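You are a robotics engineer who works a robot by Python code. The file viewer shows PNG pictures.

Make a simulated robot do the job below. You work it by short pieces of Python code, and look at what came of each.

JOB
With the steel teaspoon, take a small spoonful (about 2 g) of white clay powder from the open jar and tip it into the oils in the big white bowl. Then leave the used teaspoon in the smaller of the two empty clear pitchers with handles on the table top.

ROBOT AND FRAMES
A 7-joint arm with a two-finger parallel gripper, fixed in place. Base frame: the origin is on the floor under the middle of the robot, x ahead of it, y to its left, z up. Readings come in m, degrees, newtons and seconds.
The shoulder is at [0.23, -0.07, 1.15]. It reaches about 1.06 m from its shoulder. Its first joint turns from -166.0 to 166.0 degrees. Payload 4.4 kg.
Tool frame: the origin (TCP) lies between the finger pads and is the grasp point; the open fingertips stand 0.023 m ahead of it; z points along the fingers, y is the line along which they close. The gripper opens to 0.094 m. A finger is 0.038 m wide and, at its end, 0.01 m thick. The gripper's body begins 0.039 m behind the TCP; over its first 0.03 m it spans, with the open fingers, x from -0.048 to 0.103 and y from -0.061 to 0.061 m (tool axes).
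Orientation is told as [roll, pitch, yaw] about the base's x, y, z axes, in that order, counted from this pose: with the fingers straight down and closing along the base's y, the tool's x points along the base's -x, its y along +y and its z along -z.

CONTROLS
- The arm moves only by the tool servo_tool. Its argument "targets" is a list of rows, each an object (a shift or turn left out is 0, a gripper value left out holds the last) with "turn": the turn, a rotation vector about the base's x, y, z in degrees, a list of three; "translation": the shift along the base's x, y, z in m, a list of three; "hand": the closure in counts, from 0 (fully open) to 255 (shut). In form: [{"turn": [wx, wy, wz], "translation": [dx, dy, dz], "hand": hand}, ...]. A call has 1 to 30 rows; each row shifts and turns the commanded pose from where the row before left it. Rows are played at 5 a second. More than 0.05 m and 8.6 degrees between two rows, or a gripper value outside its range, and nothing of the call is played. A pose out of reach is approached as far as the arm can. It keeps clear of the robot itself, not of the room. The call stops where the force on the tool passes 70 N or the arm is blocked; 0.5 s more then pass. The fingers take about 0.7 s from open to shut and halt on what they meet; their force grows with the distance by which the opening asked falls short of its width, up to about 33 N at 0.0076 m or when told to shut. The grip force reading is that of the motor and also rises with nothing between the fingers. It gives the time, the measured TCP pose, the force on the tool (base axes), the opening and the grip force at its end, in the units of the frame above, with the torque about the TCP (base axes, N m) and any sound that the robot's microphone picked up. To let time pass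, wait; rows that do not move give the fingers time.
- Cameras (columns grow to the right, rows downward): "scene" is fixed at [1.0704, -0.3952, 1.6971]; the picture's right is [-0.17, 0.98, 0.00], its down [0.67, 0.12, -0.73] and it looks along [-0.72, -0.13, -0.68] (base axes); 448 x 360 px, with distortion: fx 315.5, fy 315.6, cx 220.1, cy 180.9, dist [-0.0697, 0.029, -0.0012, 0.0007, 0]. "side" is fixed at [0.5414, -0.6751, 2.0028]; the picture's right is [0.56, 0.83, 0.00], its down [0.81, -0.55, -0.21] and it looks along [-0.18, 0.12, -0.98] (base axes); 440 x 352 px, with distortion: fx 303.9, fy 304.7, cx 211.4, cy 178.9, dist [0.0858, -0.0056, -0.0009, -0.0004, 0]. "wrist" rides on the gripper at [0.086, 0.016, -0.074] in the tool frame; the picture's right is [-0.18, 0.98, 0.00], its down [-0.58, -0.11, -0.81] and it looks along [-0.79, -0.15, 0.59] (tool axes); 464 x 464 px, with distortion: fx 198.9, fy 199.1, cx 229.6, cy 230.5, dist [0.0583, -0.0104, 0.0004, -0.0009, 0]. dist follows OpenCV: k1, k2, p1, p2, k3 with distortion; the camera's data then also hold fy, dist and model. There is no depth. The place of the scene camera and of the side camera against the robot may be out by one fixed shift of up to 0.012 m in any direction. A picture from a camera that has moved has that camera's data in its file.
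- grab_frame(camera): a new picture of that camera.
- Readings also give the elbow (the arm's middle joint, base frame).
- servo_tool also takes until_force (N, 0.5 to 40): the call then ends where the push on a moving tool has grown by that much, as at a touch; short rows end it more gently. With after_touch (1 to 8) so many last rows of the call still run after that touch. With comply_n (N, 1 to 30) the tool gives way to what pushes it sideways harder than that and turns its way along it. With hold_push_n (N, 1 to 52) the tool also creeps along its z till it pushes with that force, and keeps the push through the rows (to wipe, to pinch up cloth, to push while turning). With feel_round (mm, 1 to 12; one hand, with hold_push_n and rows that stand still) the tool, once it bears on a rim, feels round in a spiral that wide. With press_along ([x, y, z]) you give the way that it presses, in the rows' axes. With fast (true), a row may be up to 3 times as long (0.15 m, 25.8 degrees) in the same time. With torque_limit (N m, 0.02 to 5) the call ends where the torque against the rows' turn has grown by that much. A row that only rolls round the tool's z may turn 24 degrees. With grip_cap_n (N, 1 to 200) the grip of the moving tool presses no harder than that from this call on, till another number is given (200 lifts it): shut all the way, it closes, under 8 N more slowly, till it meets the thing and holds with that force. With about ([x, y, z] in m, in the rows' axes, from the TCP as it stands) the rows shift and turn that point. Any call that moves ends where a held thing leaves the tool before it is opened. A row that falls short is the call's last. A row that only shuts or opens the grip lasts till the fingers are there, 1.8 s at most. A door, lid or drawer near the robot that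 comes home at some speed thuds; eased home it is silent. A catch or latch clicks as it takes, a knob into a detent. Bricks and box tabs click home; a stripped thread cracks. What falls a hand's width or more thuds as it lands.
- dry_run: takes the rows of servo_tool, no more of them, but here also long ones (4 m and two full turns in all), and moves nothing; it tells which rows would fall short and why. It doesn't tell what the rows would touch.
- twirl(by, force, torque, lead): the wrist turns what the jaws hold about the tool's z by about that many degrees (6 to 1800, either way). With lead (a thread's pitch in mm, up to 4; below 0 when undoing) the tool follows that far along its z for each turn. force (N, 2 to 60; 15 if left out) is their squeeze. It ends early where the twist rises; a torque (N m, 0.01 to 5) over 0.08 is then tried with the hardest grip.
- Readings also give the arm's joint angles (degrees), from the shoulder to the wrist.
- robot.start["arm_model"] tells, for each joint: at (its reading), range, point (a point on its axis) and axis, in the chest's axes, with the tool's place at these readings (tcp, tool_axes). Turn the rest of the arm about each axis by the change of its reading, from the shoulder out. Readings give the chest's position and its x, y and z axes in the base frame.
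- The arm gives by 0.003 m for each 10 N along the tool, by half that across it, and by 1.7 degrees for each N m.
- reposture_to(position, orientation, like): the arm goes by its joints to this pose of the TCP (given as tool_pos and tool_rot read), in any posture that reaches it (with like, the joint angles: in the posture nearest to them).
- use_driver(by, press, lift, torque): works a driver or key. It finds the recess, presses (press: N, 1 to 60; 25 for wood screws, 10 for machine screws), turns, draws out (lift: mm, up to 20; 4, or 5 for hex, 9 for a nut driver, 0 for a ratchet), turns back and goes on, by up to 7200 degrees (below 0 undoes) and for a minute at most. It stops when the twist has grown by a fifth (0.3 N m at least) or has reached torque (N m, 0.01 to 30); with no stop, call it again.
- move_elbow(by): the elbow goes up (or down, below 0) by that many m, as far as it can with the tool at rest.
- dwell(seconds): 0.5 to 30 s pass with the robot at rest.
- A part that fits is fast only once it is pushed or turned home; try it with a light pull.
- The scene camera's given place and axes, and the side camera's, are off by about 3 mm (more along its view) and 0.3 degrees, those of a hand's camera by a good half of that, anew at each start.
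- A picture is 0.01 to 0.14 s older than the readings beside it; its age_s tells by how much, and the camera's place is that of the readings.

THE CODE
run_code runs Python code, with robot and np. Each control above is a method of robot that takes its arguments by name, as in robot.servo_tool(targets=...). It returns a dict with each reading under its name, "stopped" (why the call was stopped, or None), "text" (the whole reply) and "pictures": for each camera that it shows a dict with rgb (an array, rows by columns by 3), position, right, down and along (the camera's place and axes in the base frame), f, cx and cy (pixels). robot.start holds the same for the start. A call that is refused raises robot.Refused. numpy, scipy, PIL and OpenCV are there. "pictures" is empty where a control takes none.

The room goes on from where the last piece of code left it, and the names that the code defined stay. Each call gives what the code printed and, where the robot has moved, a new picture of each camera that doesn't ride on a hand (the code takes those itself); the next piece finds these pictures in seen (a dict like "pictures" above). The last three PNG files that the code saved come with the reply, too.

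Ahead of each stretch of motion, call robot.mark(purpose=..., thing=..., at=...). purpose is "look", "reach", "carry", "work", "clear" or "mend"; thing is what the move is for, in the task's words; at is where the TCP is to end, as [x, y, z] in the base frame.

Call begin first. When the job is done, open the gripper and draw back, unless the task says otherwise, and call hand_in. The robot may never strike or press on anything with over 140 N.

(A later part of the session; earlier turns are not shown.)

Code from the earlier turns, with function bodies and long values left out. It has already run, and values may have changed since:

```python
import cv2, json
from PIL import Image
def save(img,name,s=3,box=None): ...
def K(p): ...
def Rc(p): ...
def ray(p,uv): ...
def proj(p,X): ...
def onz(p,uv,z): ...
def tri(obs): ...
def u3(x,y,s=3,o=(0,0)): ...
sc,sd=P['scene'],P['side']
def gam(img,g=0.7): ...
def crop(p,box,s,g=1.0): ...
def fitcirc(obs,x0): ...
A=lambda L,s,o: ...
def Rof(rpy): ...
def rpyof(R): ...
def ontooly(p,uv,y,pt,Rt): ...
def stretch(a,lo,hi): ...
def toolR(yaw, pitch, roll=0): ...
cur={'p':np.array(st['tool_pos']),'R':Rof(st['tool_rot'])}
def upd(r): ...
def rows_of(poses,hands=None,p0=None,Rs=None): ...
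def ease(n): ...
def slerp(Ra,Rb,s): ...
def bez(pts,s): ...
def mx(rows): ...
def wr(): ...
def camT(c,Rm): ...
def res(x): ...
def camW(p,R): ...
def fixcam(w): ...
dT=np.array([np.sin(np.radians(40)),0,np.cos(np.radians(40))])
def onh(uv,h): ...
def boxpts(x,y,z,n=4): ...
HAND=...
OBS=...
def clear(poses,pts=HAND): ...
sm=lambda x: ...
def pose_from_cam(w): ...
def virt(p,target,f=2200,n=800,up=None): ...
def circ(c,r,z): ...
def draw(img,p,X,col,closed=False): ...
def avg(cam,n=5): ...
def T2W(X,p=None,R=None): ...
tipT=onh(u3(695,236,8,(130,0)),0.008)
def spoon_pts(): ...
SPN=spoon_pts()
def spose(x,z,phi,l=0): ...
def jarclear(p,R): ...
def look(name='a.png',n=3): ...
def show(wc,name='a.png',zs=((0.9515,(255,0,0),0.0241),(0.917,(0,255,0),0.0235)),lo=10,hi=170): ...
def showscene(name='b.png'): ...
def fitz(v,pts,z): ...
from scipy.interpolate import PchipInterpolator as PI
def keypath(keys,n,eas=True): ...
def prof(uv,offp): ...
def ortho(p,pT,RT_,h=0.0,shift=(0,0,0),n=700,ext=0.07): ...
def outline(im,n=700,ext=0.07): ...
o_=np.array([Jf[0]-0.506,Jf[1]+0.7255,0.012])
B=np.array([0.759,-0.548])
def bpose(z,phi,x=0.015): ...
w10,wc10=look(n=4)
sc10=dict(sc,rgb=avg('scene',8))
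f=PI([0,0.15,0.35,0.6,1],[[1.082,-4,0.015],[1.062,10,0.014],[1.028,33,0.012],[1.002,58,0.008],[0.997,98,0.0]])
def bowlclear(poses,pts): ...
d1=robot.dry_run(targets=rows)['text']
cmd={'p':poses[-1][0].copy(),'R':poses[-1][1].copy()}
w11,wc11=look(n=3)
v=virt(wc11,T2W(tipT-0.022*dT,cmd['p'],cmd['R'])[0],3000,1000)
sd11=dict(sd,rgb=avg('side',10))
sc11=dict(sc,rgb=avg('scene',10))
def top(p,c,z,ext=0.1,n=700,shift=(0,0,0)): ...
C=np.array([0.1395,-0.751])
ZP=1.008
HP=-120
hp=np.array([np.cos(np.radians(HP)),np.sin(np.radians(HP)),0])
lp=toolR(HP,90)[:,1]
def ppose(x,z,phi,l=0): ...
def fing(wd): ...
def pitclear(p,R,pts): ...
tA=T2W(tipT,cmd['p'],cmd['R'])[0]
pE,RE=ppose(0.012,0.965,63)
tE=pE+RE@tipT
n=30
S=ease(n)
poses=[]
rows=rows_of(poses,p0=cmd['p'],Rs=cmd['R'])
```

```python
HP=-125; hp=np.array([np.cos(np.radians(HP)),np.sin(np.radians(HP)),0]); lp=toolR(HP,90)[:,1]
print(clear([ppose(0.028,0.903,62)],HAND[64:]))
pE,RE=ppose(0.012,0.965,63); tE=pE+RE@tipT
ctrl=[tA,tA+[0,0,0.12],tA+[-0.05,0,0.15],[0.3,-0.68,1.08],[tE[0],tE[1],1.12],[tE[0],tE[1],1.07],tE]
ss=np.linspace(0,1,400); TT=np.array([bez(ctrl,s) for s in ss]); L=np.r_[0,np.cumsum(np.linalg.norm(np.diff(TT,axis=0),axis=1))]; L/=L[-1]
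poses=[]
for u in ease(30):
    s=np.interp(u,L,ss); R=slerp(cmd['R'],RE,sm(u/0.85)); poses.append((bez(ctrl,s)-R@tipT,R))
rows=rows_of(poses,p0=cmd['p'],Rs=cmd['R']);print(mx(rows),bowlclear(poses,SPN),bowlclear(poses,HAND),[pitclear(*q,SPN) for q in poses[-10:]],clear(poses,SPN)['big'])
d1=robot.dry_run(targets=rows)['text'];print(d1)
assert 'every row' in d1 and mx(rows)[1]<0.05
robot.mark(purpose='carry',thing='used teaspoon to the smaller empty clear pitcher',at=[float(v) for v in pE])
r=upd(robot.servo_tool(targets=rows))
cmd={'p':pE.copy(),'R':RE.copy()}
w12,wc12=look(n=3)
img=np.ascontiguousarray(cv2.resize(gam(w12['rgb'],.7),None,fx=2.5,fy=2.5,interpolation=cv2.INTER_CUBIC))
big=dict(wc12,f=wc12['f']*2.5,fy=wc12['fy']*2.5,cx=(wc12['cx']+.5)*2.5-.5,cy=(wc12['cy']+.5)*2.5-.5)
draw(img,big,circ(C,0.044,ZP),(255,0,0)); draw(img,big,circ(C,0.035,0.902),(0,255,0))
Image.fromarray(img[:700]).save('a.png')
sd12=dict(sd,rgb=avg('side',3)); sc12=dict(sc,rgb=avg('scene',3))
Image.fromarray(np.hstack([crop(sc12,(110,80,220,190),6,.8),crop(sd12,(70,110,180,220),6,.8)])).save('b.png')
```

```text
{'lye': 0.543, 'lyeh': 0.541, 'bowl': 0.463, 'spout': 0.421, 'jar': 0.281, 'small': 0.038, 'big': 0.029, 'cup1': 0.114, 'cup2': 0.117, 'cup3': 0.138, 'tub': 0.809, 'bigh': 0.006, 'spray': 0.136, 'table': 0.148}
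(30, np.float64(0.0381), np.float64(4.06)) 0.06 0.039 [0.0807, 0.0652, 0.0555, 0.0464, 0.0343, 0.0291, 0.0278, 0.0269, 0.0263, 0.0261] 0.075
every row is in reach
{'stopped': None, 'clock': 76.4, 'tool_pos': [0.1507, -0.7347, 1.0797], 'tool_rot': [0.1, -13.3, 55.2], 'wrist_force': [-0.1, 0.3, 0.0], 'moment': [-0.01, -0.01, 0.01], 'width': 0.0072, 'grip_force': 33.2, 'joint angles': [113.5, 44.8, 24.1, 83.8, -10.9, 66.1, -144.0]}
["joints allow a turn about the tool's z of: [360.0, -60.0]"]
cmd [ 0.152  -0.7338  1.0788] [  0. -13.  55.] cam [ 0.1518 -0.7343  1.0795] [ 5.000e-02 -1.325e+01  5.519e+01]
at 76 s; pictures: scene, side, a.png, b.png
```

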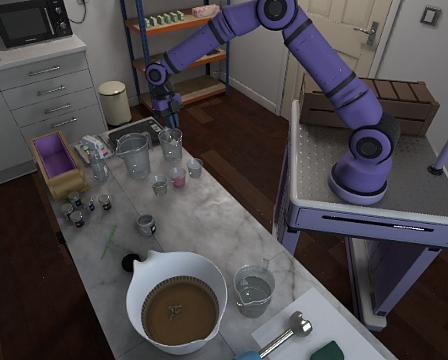

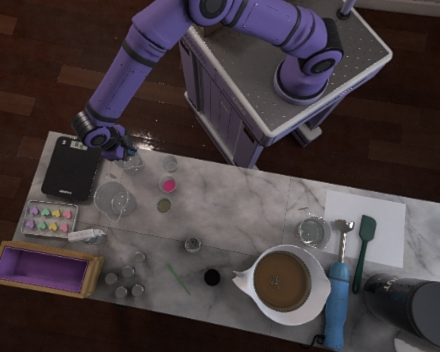

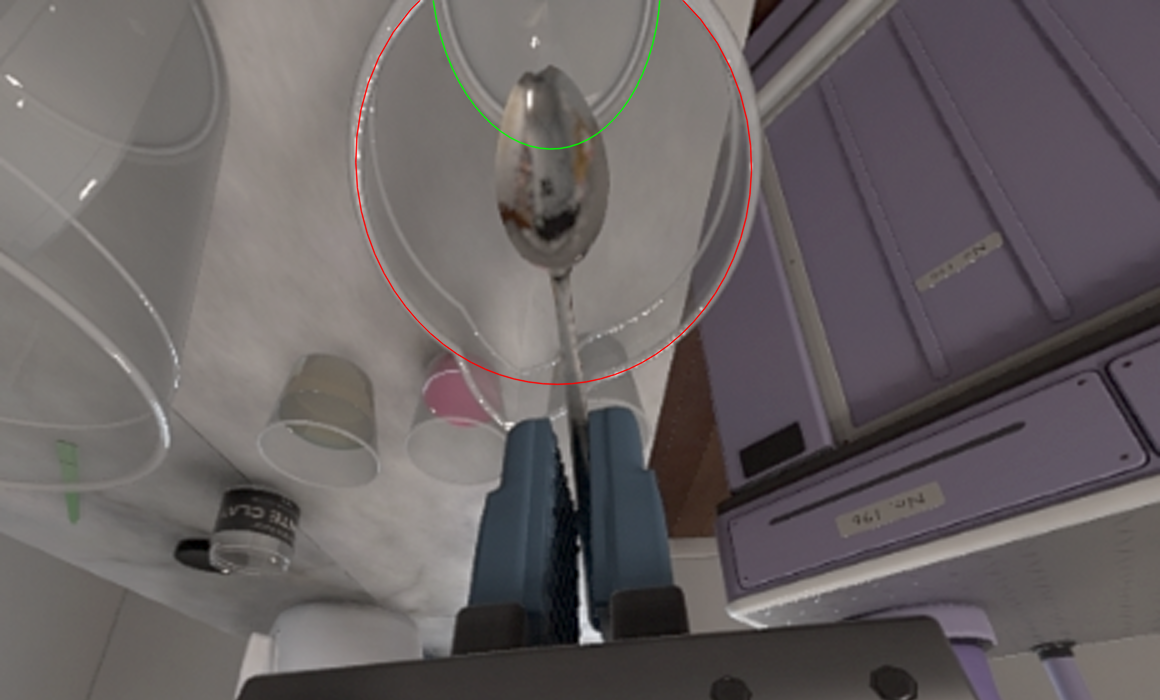

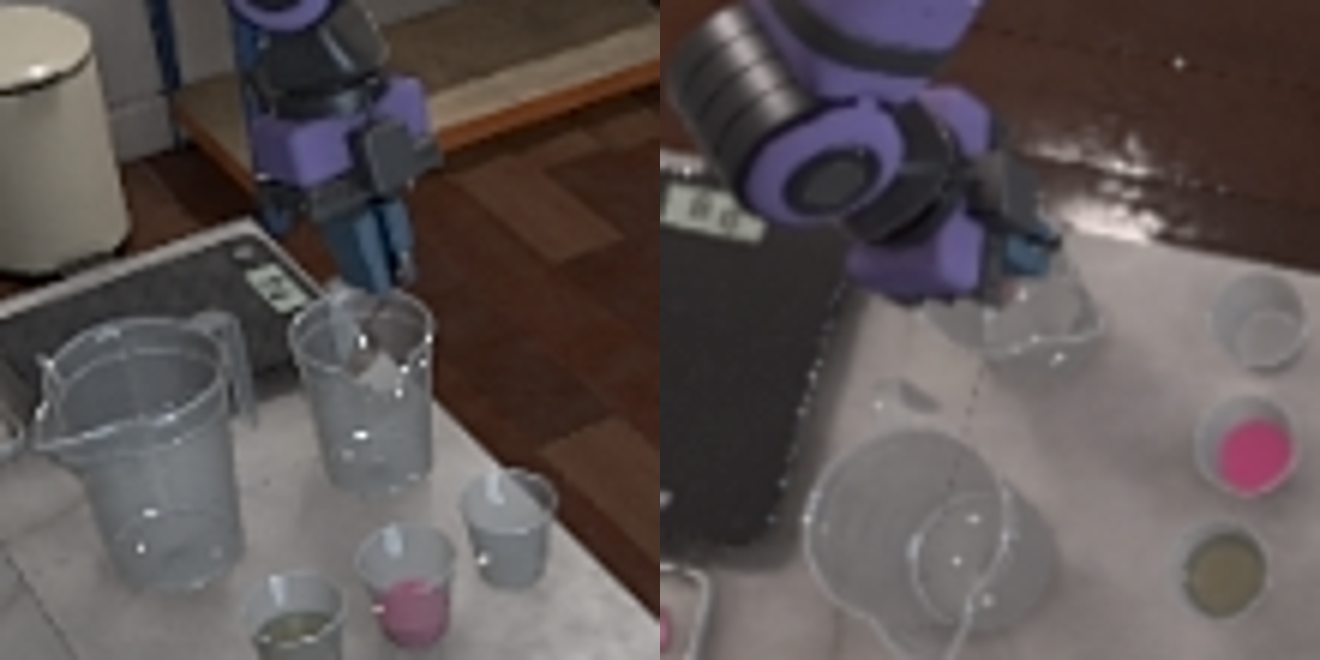

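```python
f=PI([0,0.5,1],[[0.012,0.965,63],[0.021,0.934,61],[0.026,0.9025,59]])
us=np.r_[np.cumsum([0.03,0.06]+[0.075]*10+[0.05,0.035,0.025,0.02,0.015,0.015])]; us/=us[-1]
poses=[ppose(*f(u)) for u in us]
print(min(pitclear(*q,SPN) for q in poses),pitclear(*poses[-1],fing(0.018)))
rows=rows_of(poses,p0=cmd['p'],Rs=cmd['R']);print(mx(rows))
robot.mark(purpose='carry',thing='used teaspoon into the smaller empty clear pitcher',at=[float(v) for v in poses[-1][0]])
r=upd(robot.servo_tool(targets=rows,until_force=2))
if r['stopped']: cmd={'p':cur['p'].copy(),'R':cur['R'].copy()}
else: cmd={'p':poses[-1][0].copy(),'R':poses[-1][1].copy()}
print('tip',T2W(tipT,cur['p'],cur['R']))
w13,wc13=look(n=3)
img=np.ascontiguousarray(cv2.resize(gam(w13['rgb'],.7),None,fx=2.5,fy=2.5,interpolation=cv2.INTER_CUBIC))
big=dict(wc13,f=wc13['f']*2.5,fy=wc13['fy']*2.5,cx=(wc13['cx']+.5)*2.5-.5,cy=(wc13['cy']+.5)*2.5-.5)
draw(img,big,circ(C,0.044,ZP),(255,0,0)); draw(img,big,circ(C,0.035,0.902),(0,255,0))
Image.fromarray(img[:750]).save('a.png')
sd13=dict(sd,rgb=avg('side',3)); sc13=dict(sc,rgb=avg('scene',3))
Image.fromarray(np.hstack([crop(sc13,(110,80,220,190),6,.8),crop(sd13,(70,110,180,220),6,.8)])).save('b.png')
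```

```text
0.0011 -0.0004
(18, np.float64(0.0049), np.float64(0.3))
{'stopped': None, 'clock': 80.5, 'tool_pos': [0.1472, -0.739, 1.0146], 'tool_rot': [0.1, -8.9, 55.3], 'wrist_force': [0.5, -0.5, 0.0], 'moment': [0.01, -0.01, -0.04], 'width': 0.0072, 'grip_force': 33.3, 'joint angles': [112.0, 48.1, 21.6, 86.8, -14.1, 55.9, -142.6]}
["joints allow a turn about the tool's z of: [360.0, -60.0]"]
tip [[ 0.12320222 -0.77260225  0.90349126]]
cmd [ 0.1485 -0.7389  1.0137] [ 0. -9. 55.] cam [ 0.1469 -0.7375  1.0155] [ 0.06 -8.93 55.19]
at 81 s; pictures: scene, side, a.png, b.png
```

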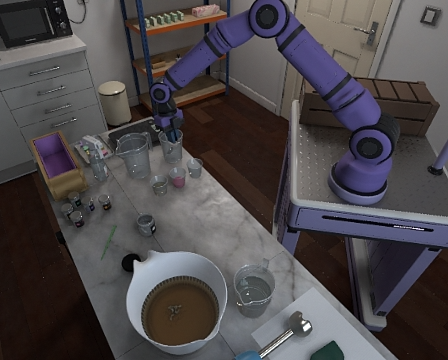

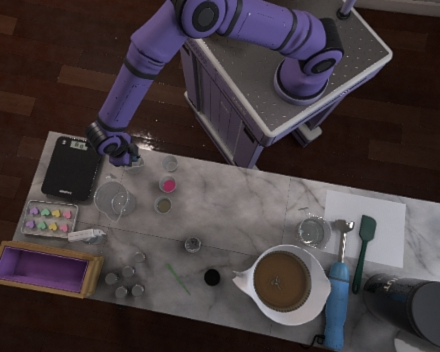

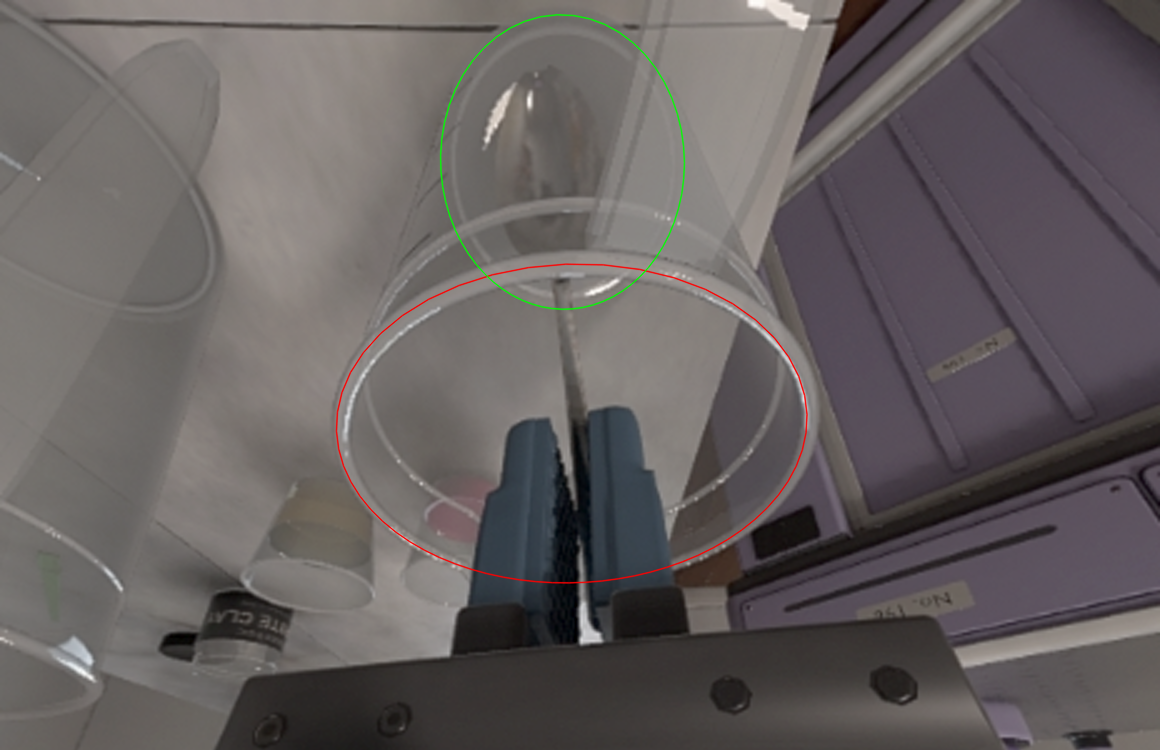

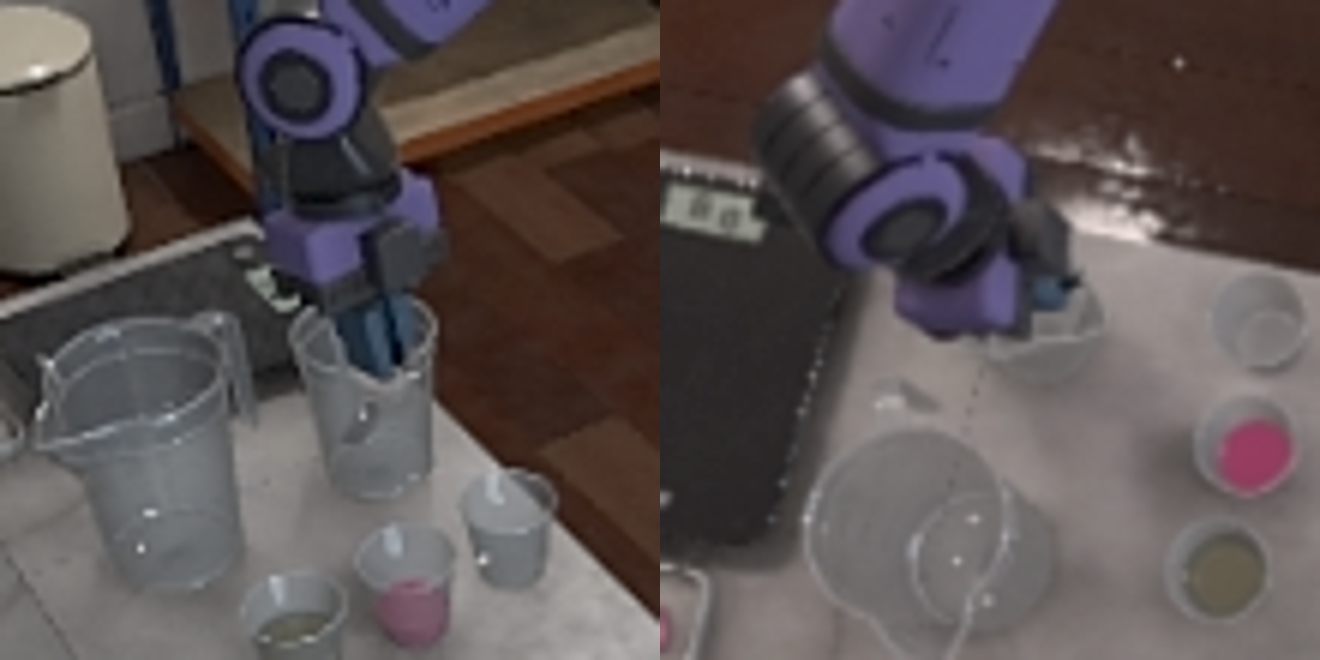

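```python
pend=cmd['p']+np.array([0,0,0.13])+0.018*hp
robot.mark(purpose='clear',thing='used teaspoon in the smaller clear pitcher',at=[float(v) for v in pend])
n=12;S=ease(n)
poses=[(bez([cmd['p'],cmd['p']+[0,0,0.04]+0.014*hp,pend],s),cmd['R']) for s in S]
hands=[None]*7+[0]*5
print([round(float(p[2]),3) for p,_ in poses])
rows=[{'hand':213},{}]+rows_of(poses,hands,p0=cmd['p'],Rs=cmd['R'])
r=upd(robot.servo_tool(targets=rows))
cmd={'p':pend.copy(),'R':cmd['R']}
w14,wc14=look(n=3)
save(gam(w14['rgb'],.7),'a.png',2.2)
sd14=dict(sd,rgb=avg('side',5)); sc14=dict(sc,rgb=avg('scene',5))
Image.fromarray(np.hstack([crop(sc14,(130,100,210,180),9,.8),crop(sd14,(90,120,170,200),9,.8)])).save('b.png')
Image.fromarray(np.vstack([np.hstack([crop(sc,(0,100,360,360),2,.8),crop(sc14,(0,100,360,360),2,.8)]),np.hstack([crop(sd,(20,110,380,352),2,.8),crop(sd14,(20,110,380,352),2,.8)])])).save('c.png')
```

```text
[1.015, 1.019, 1.026, 1.037, 1.05, 1.066, 1.084, 1.102, 1.118, 1.132, 1.141, 1.144]
{'stopped': None, 'clock': 83.9, 'tool_pos': [0.1377, -0.7552, 1.1458], 'tool_rot': [-0.1, -9.3, 55.2], 'wrist_force': [-0.9, 0.1, 0.2], 'moment': [-0.04, -0.04, 0.0], 'width': 0.0939, 'grip_force': 0.0, 'joint angles': [112.9, 41.7, 23.3, 78.6, -11.1, 70.5, -144.8]}
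["joints allow a turn about the tool's z of: [360.0, -60.0]"]
cmd [ 0.1382 -0.7536  1.1437] [ 0. -9. 55.] cam [ 0.1382 -0.7531  1.1468] [-0.1  -9.25 55.16]
at 84 s; pictures: scene, side, a.png, b.png, c.png
```

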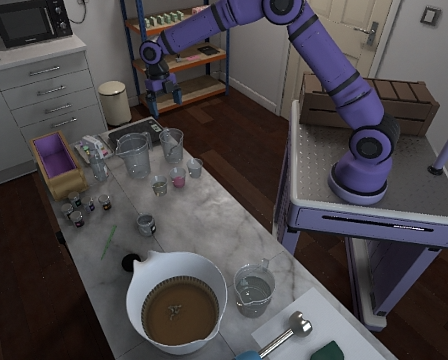

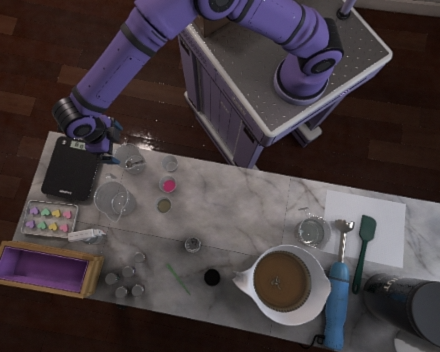

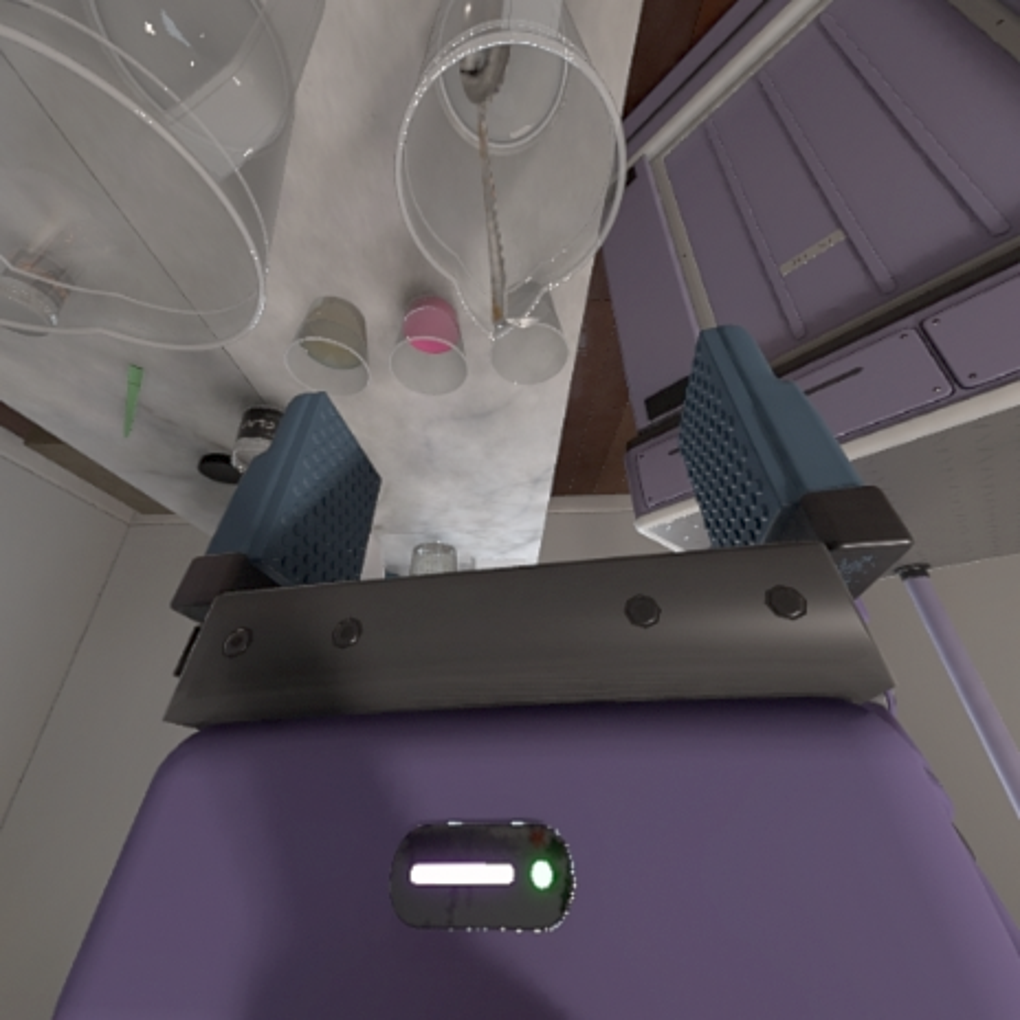

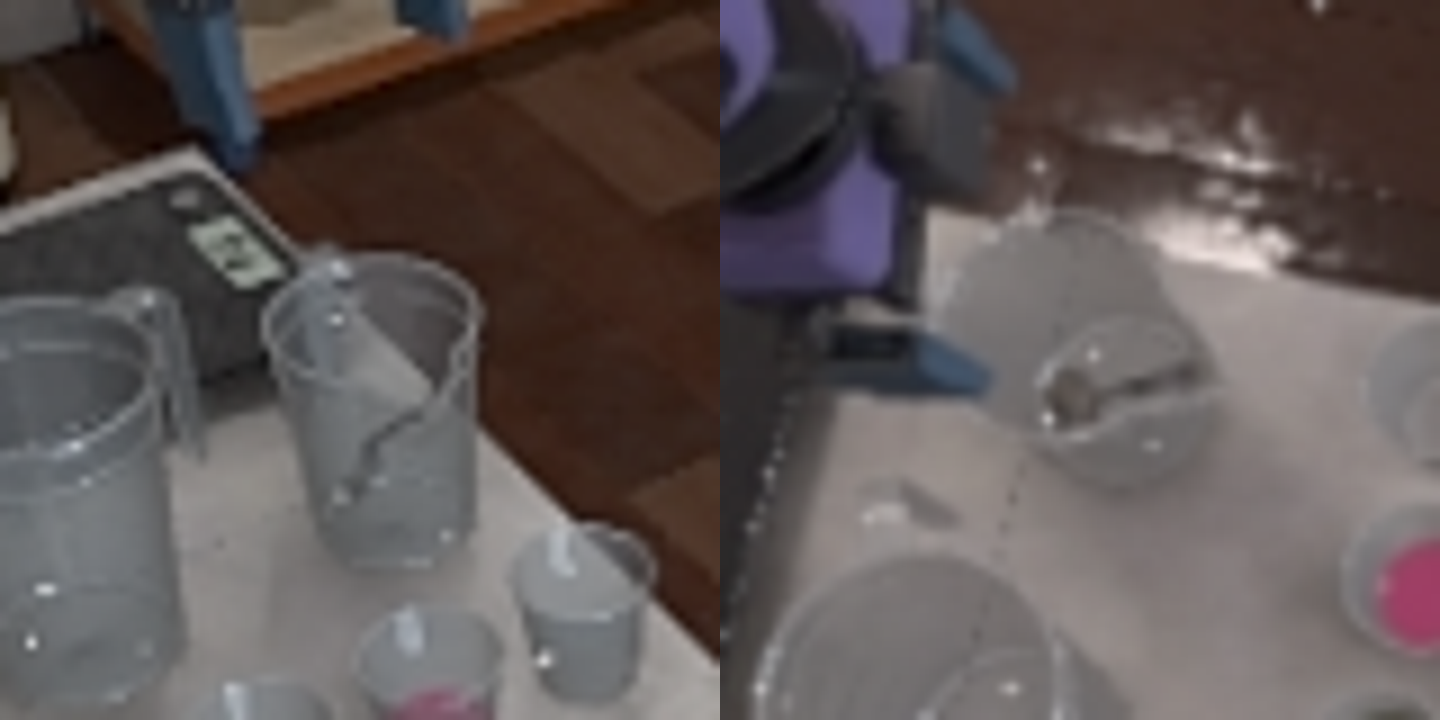

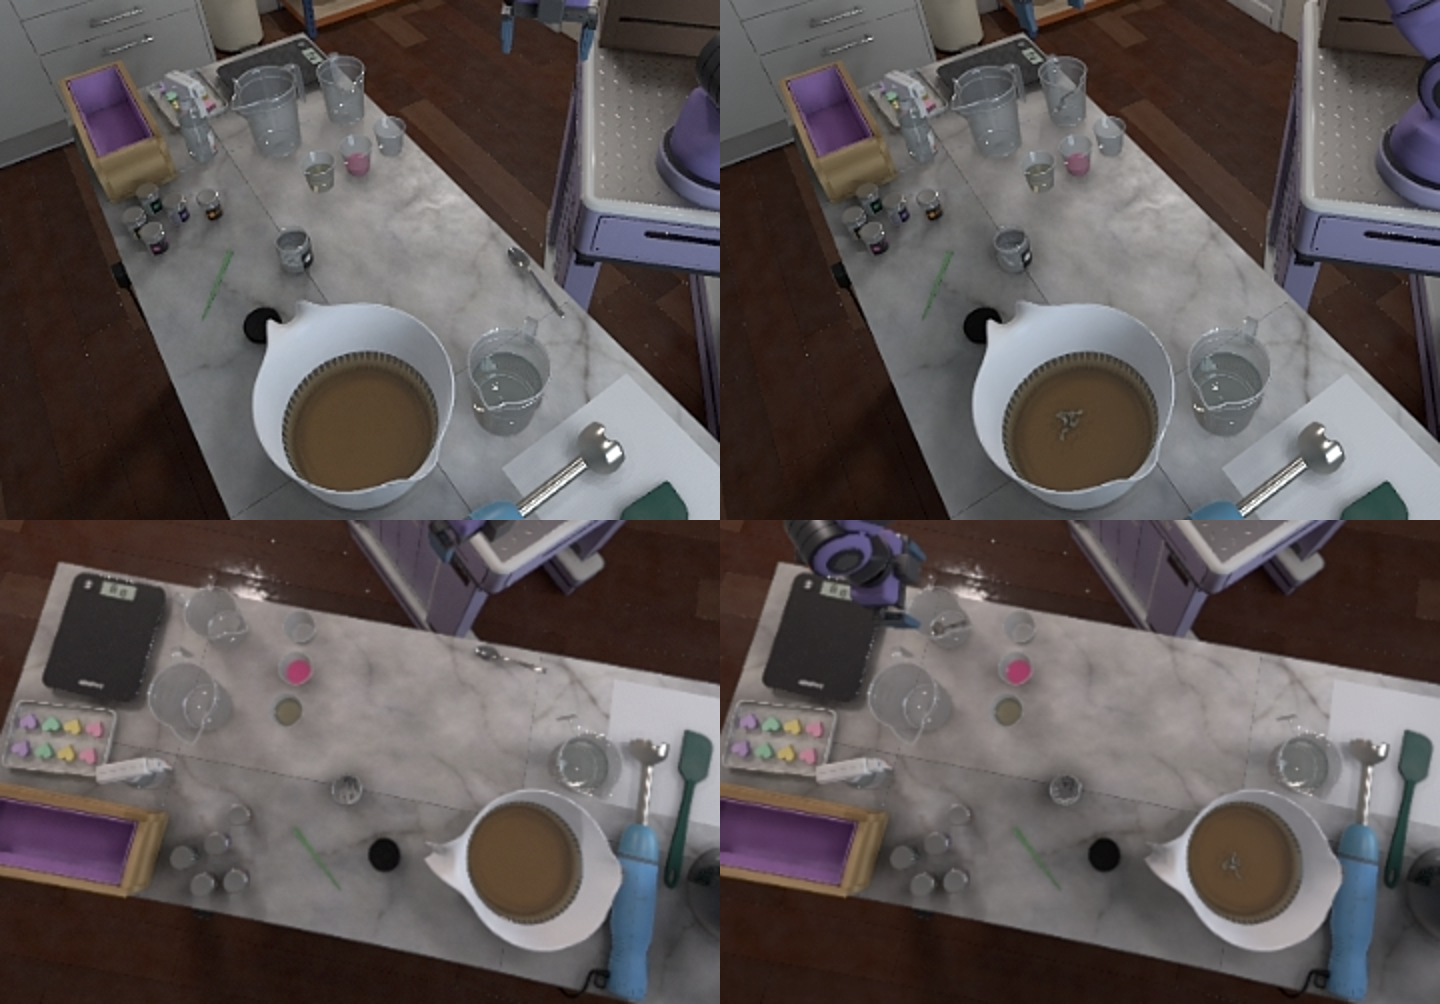

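```python
c1=fitcirc([(sc,A([(265,325),(290,285),(380,255),(440,265),(478,305),(290,365),(330,383)],9,(130,100))),(sd,A([(935-720,320),(960-720,260),(1020-720,220),(1080-720,212),(1135-720,240),(965-720,395),(1040-720,440)],9,(90,120)))],[0.137,-0.749,1.02,0.044])
s1=tri([(sc,u3(437,415,9,(130,100))),(sd,u3(1215-720,385,9,(90,120)))])[0]
print(c1,s1,np.degrees(np.arctan2(s1[1]-c1[0][1],s1[0]-c1[0][0])),np.degrees(np.arctan2(-0.7136+0.7491,0.1929-0.137)))
Image.fromarray(np.vstack([np.hstack([crop(q,(145,115,200,170),10,.8) for q in (sc,sc14)]),np.hstack([crop(q,(100,132,155,187),10,.8) for q in (sd,sd14)])])).save('a.png')
```

```text
(array([ 0.1402, -0.7446,  1.0206,  0.0443]), np.float64(0.4)) [ 0.18759694 -0.70724019  1.00972164] 38.246331592601614 32.41810379131977
at 84 s; pictures: a.png
```

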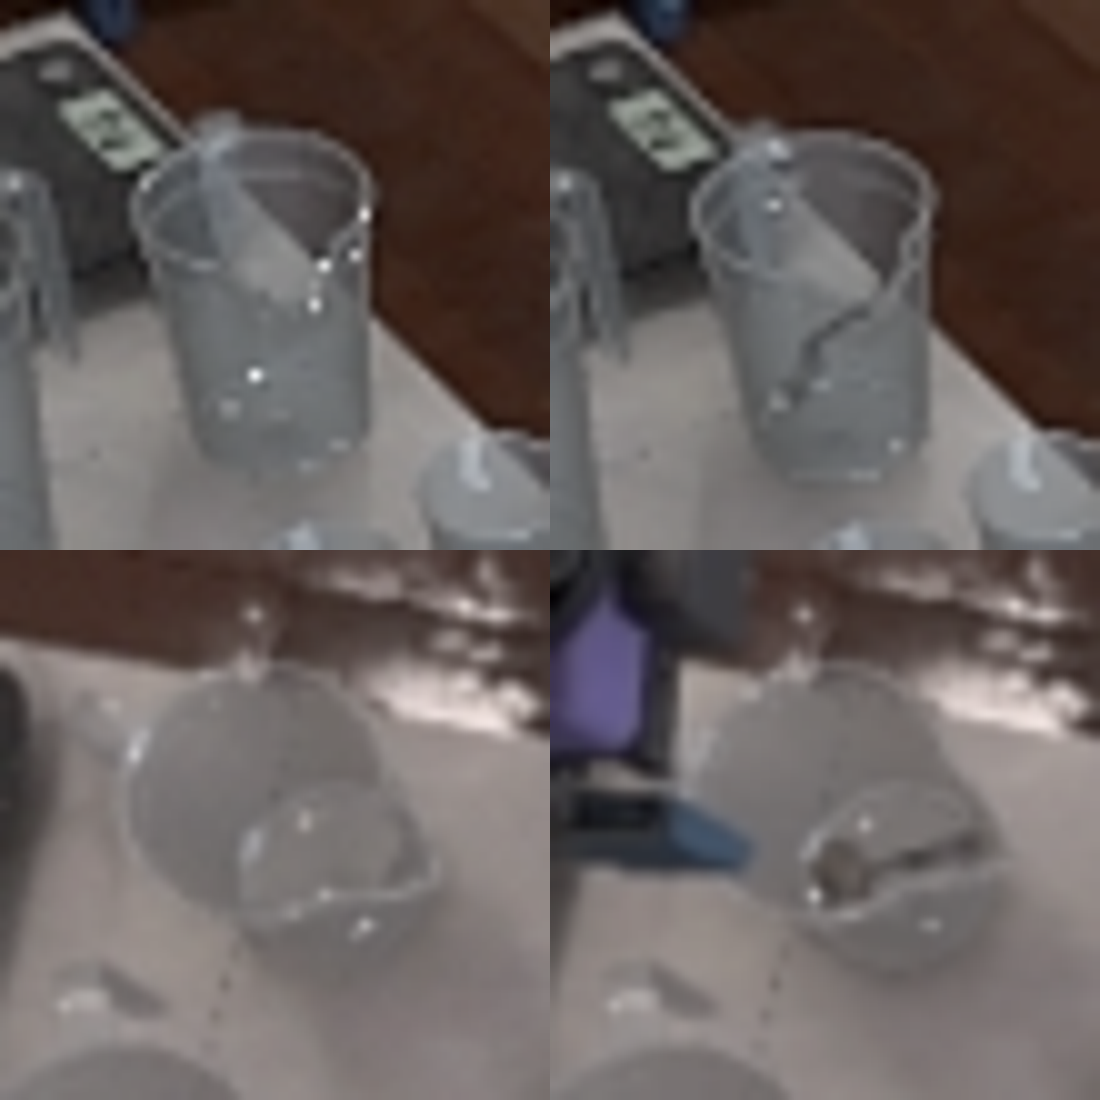

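Request:
hand_in()

```text
Handed in.
```

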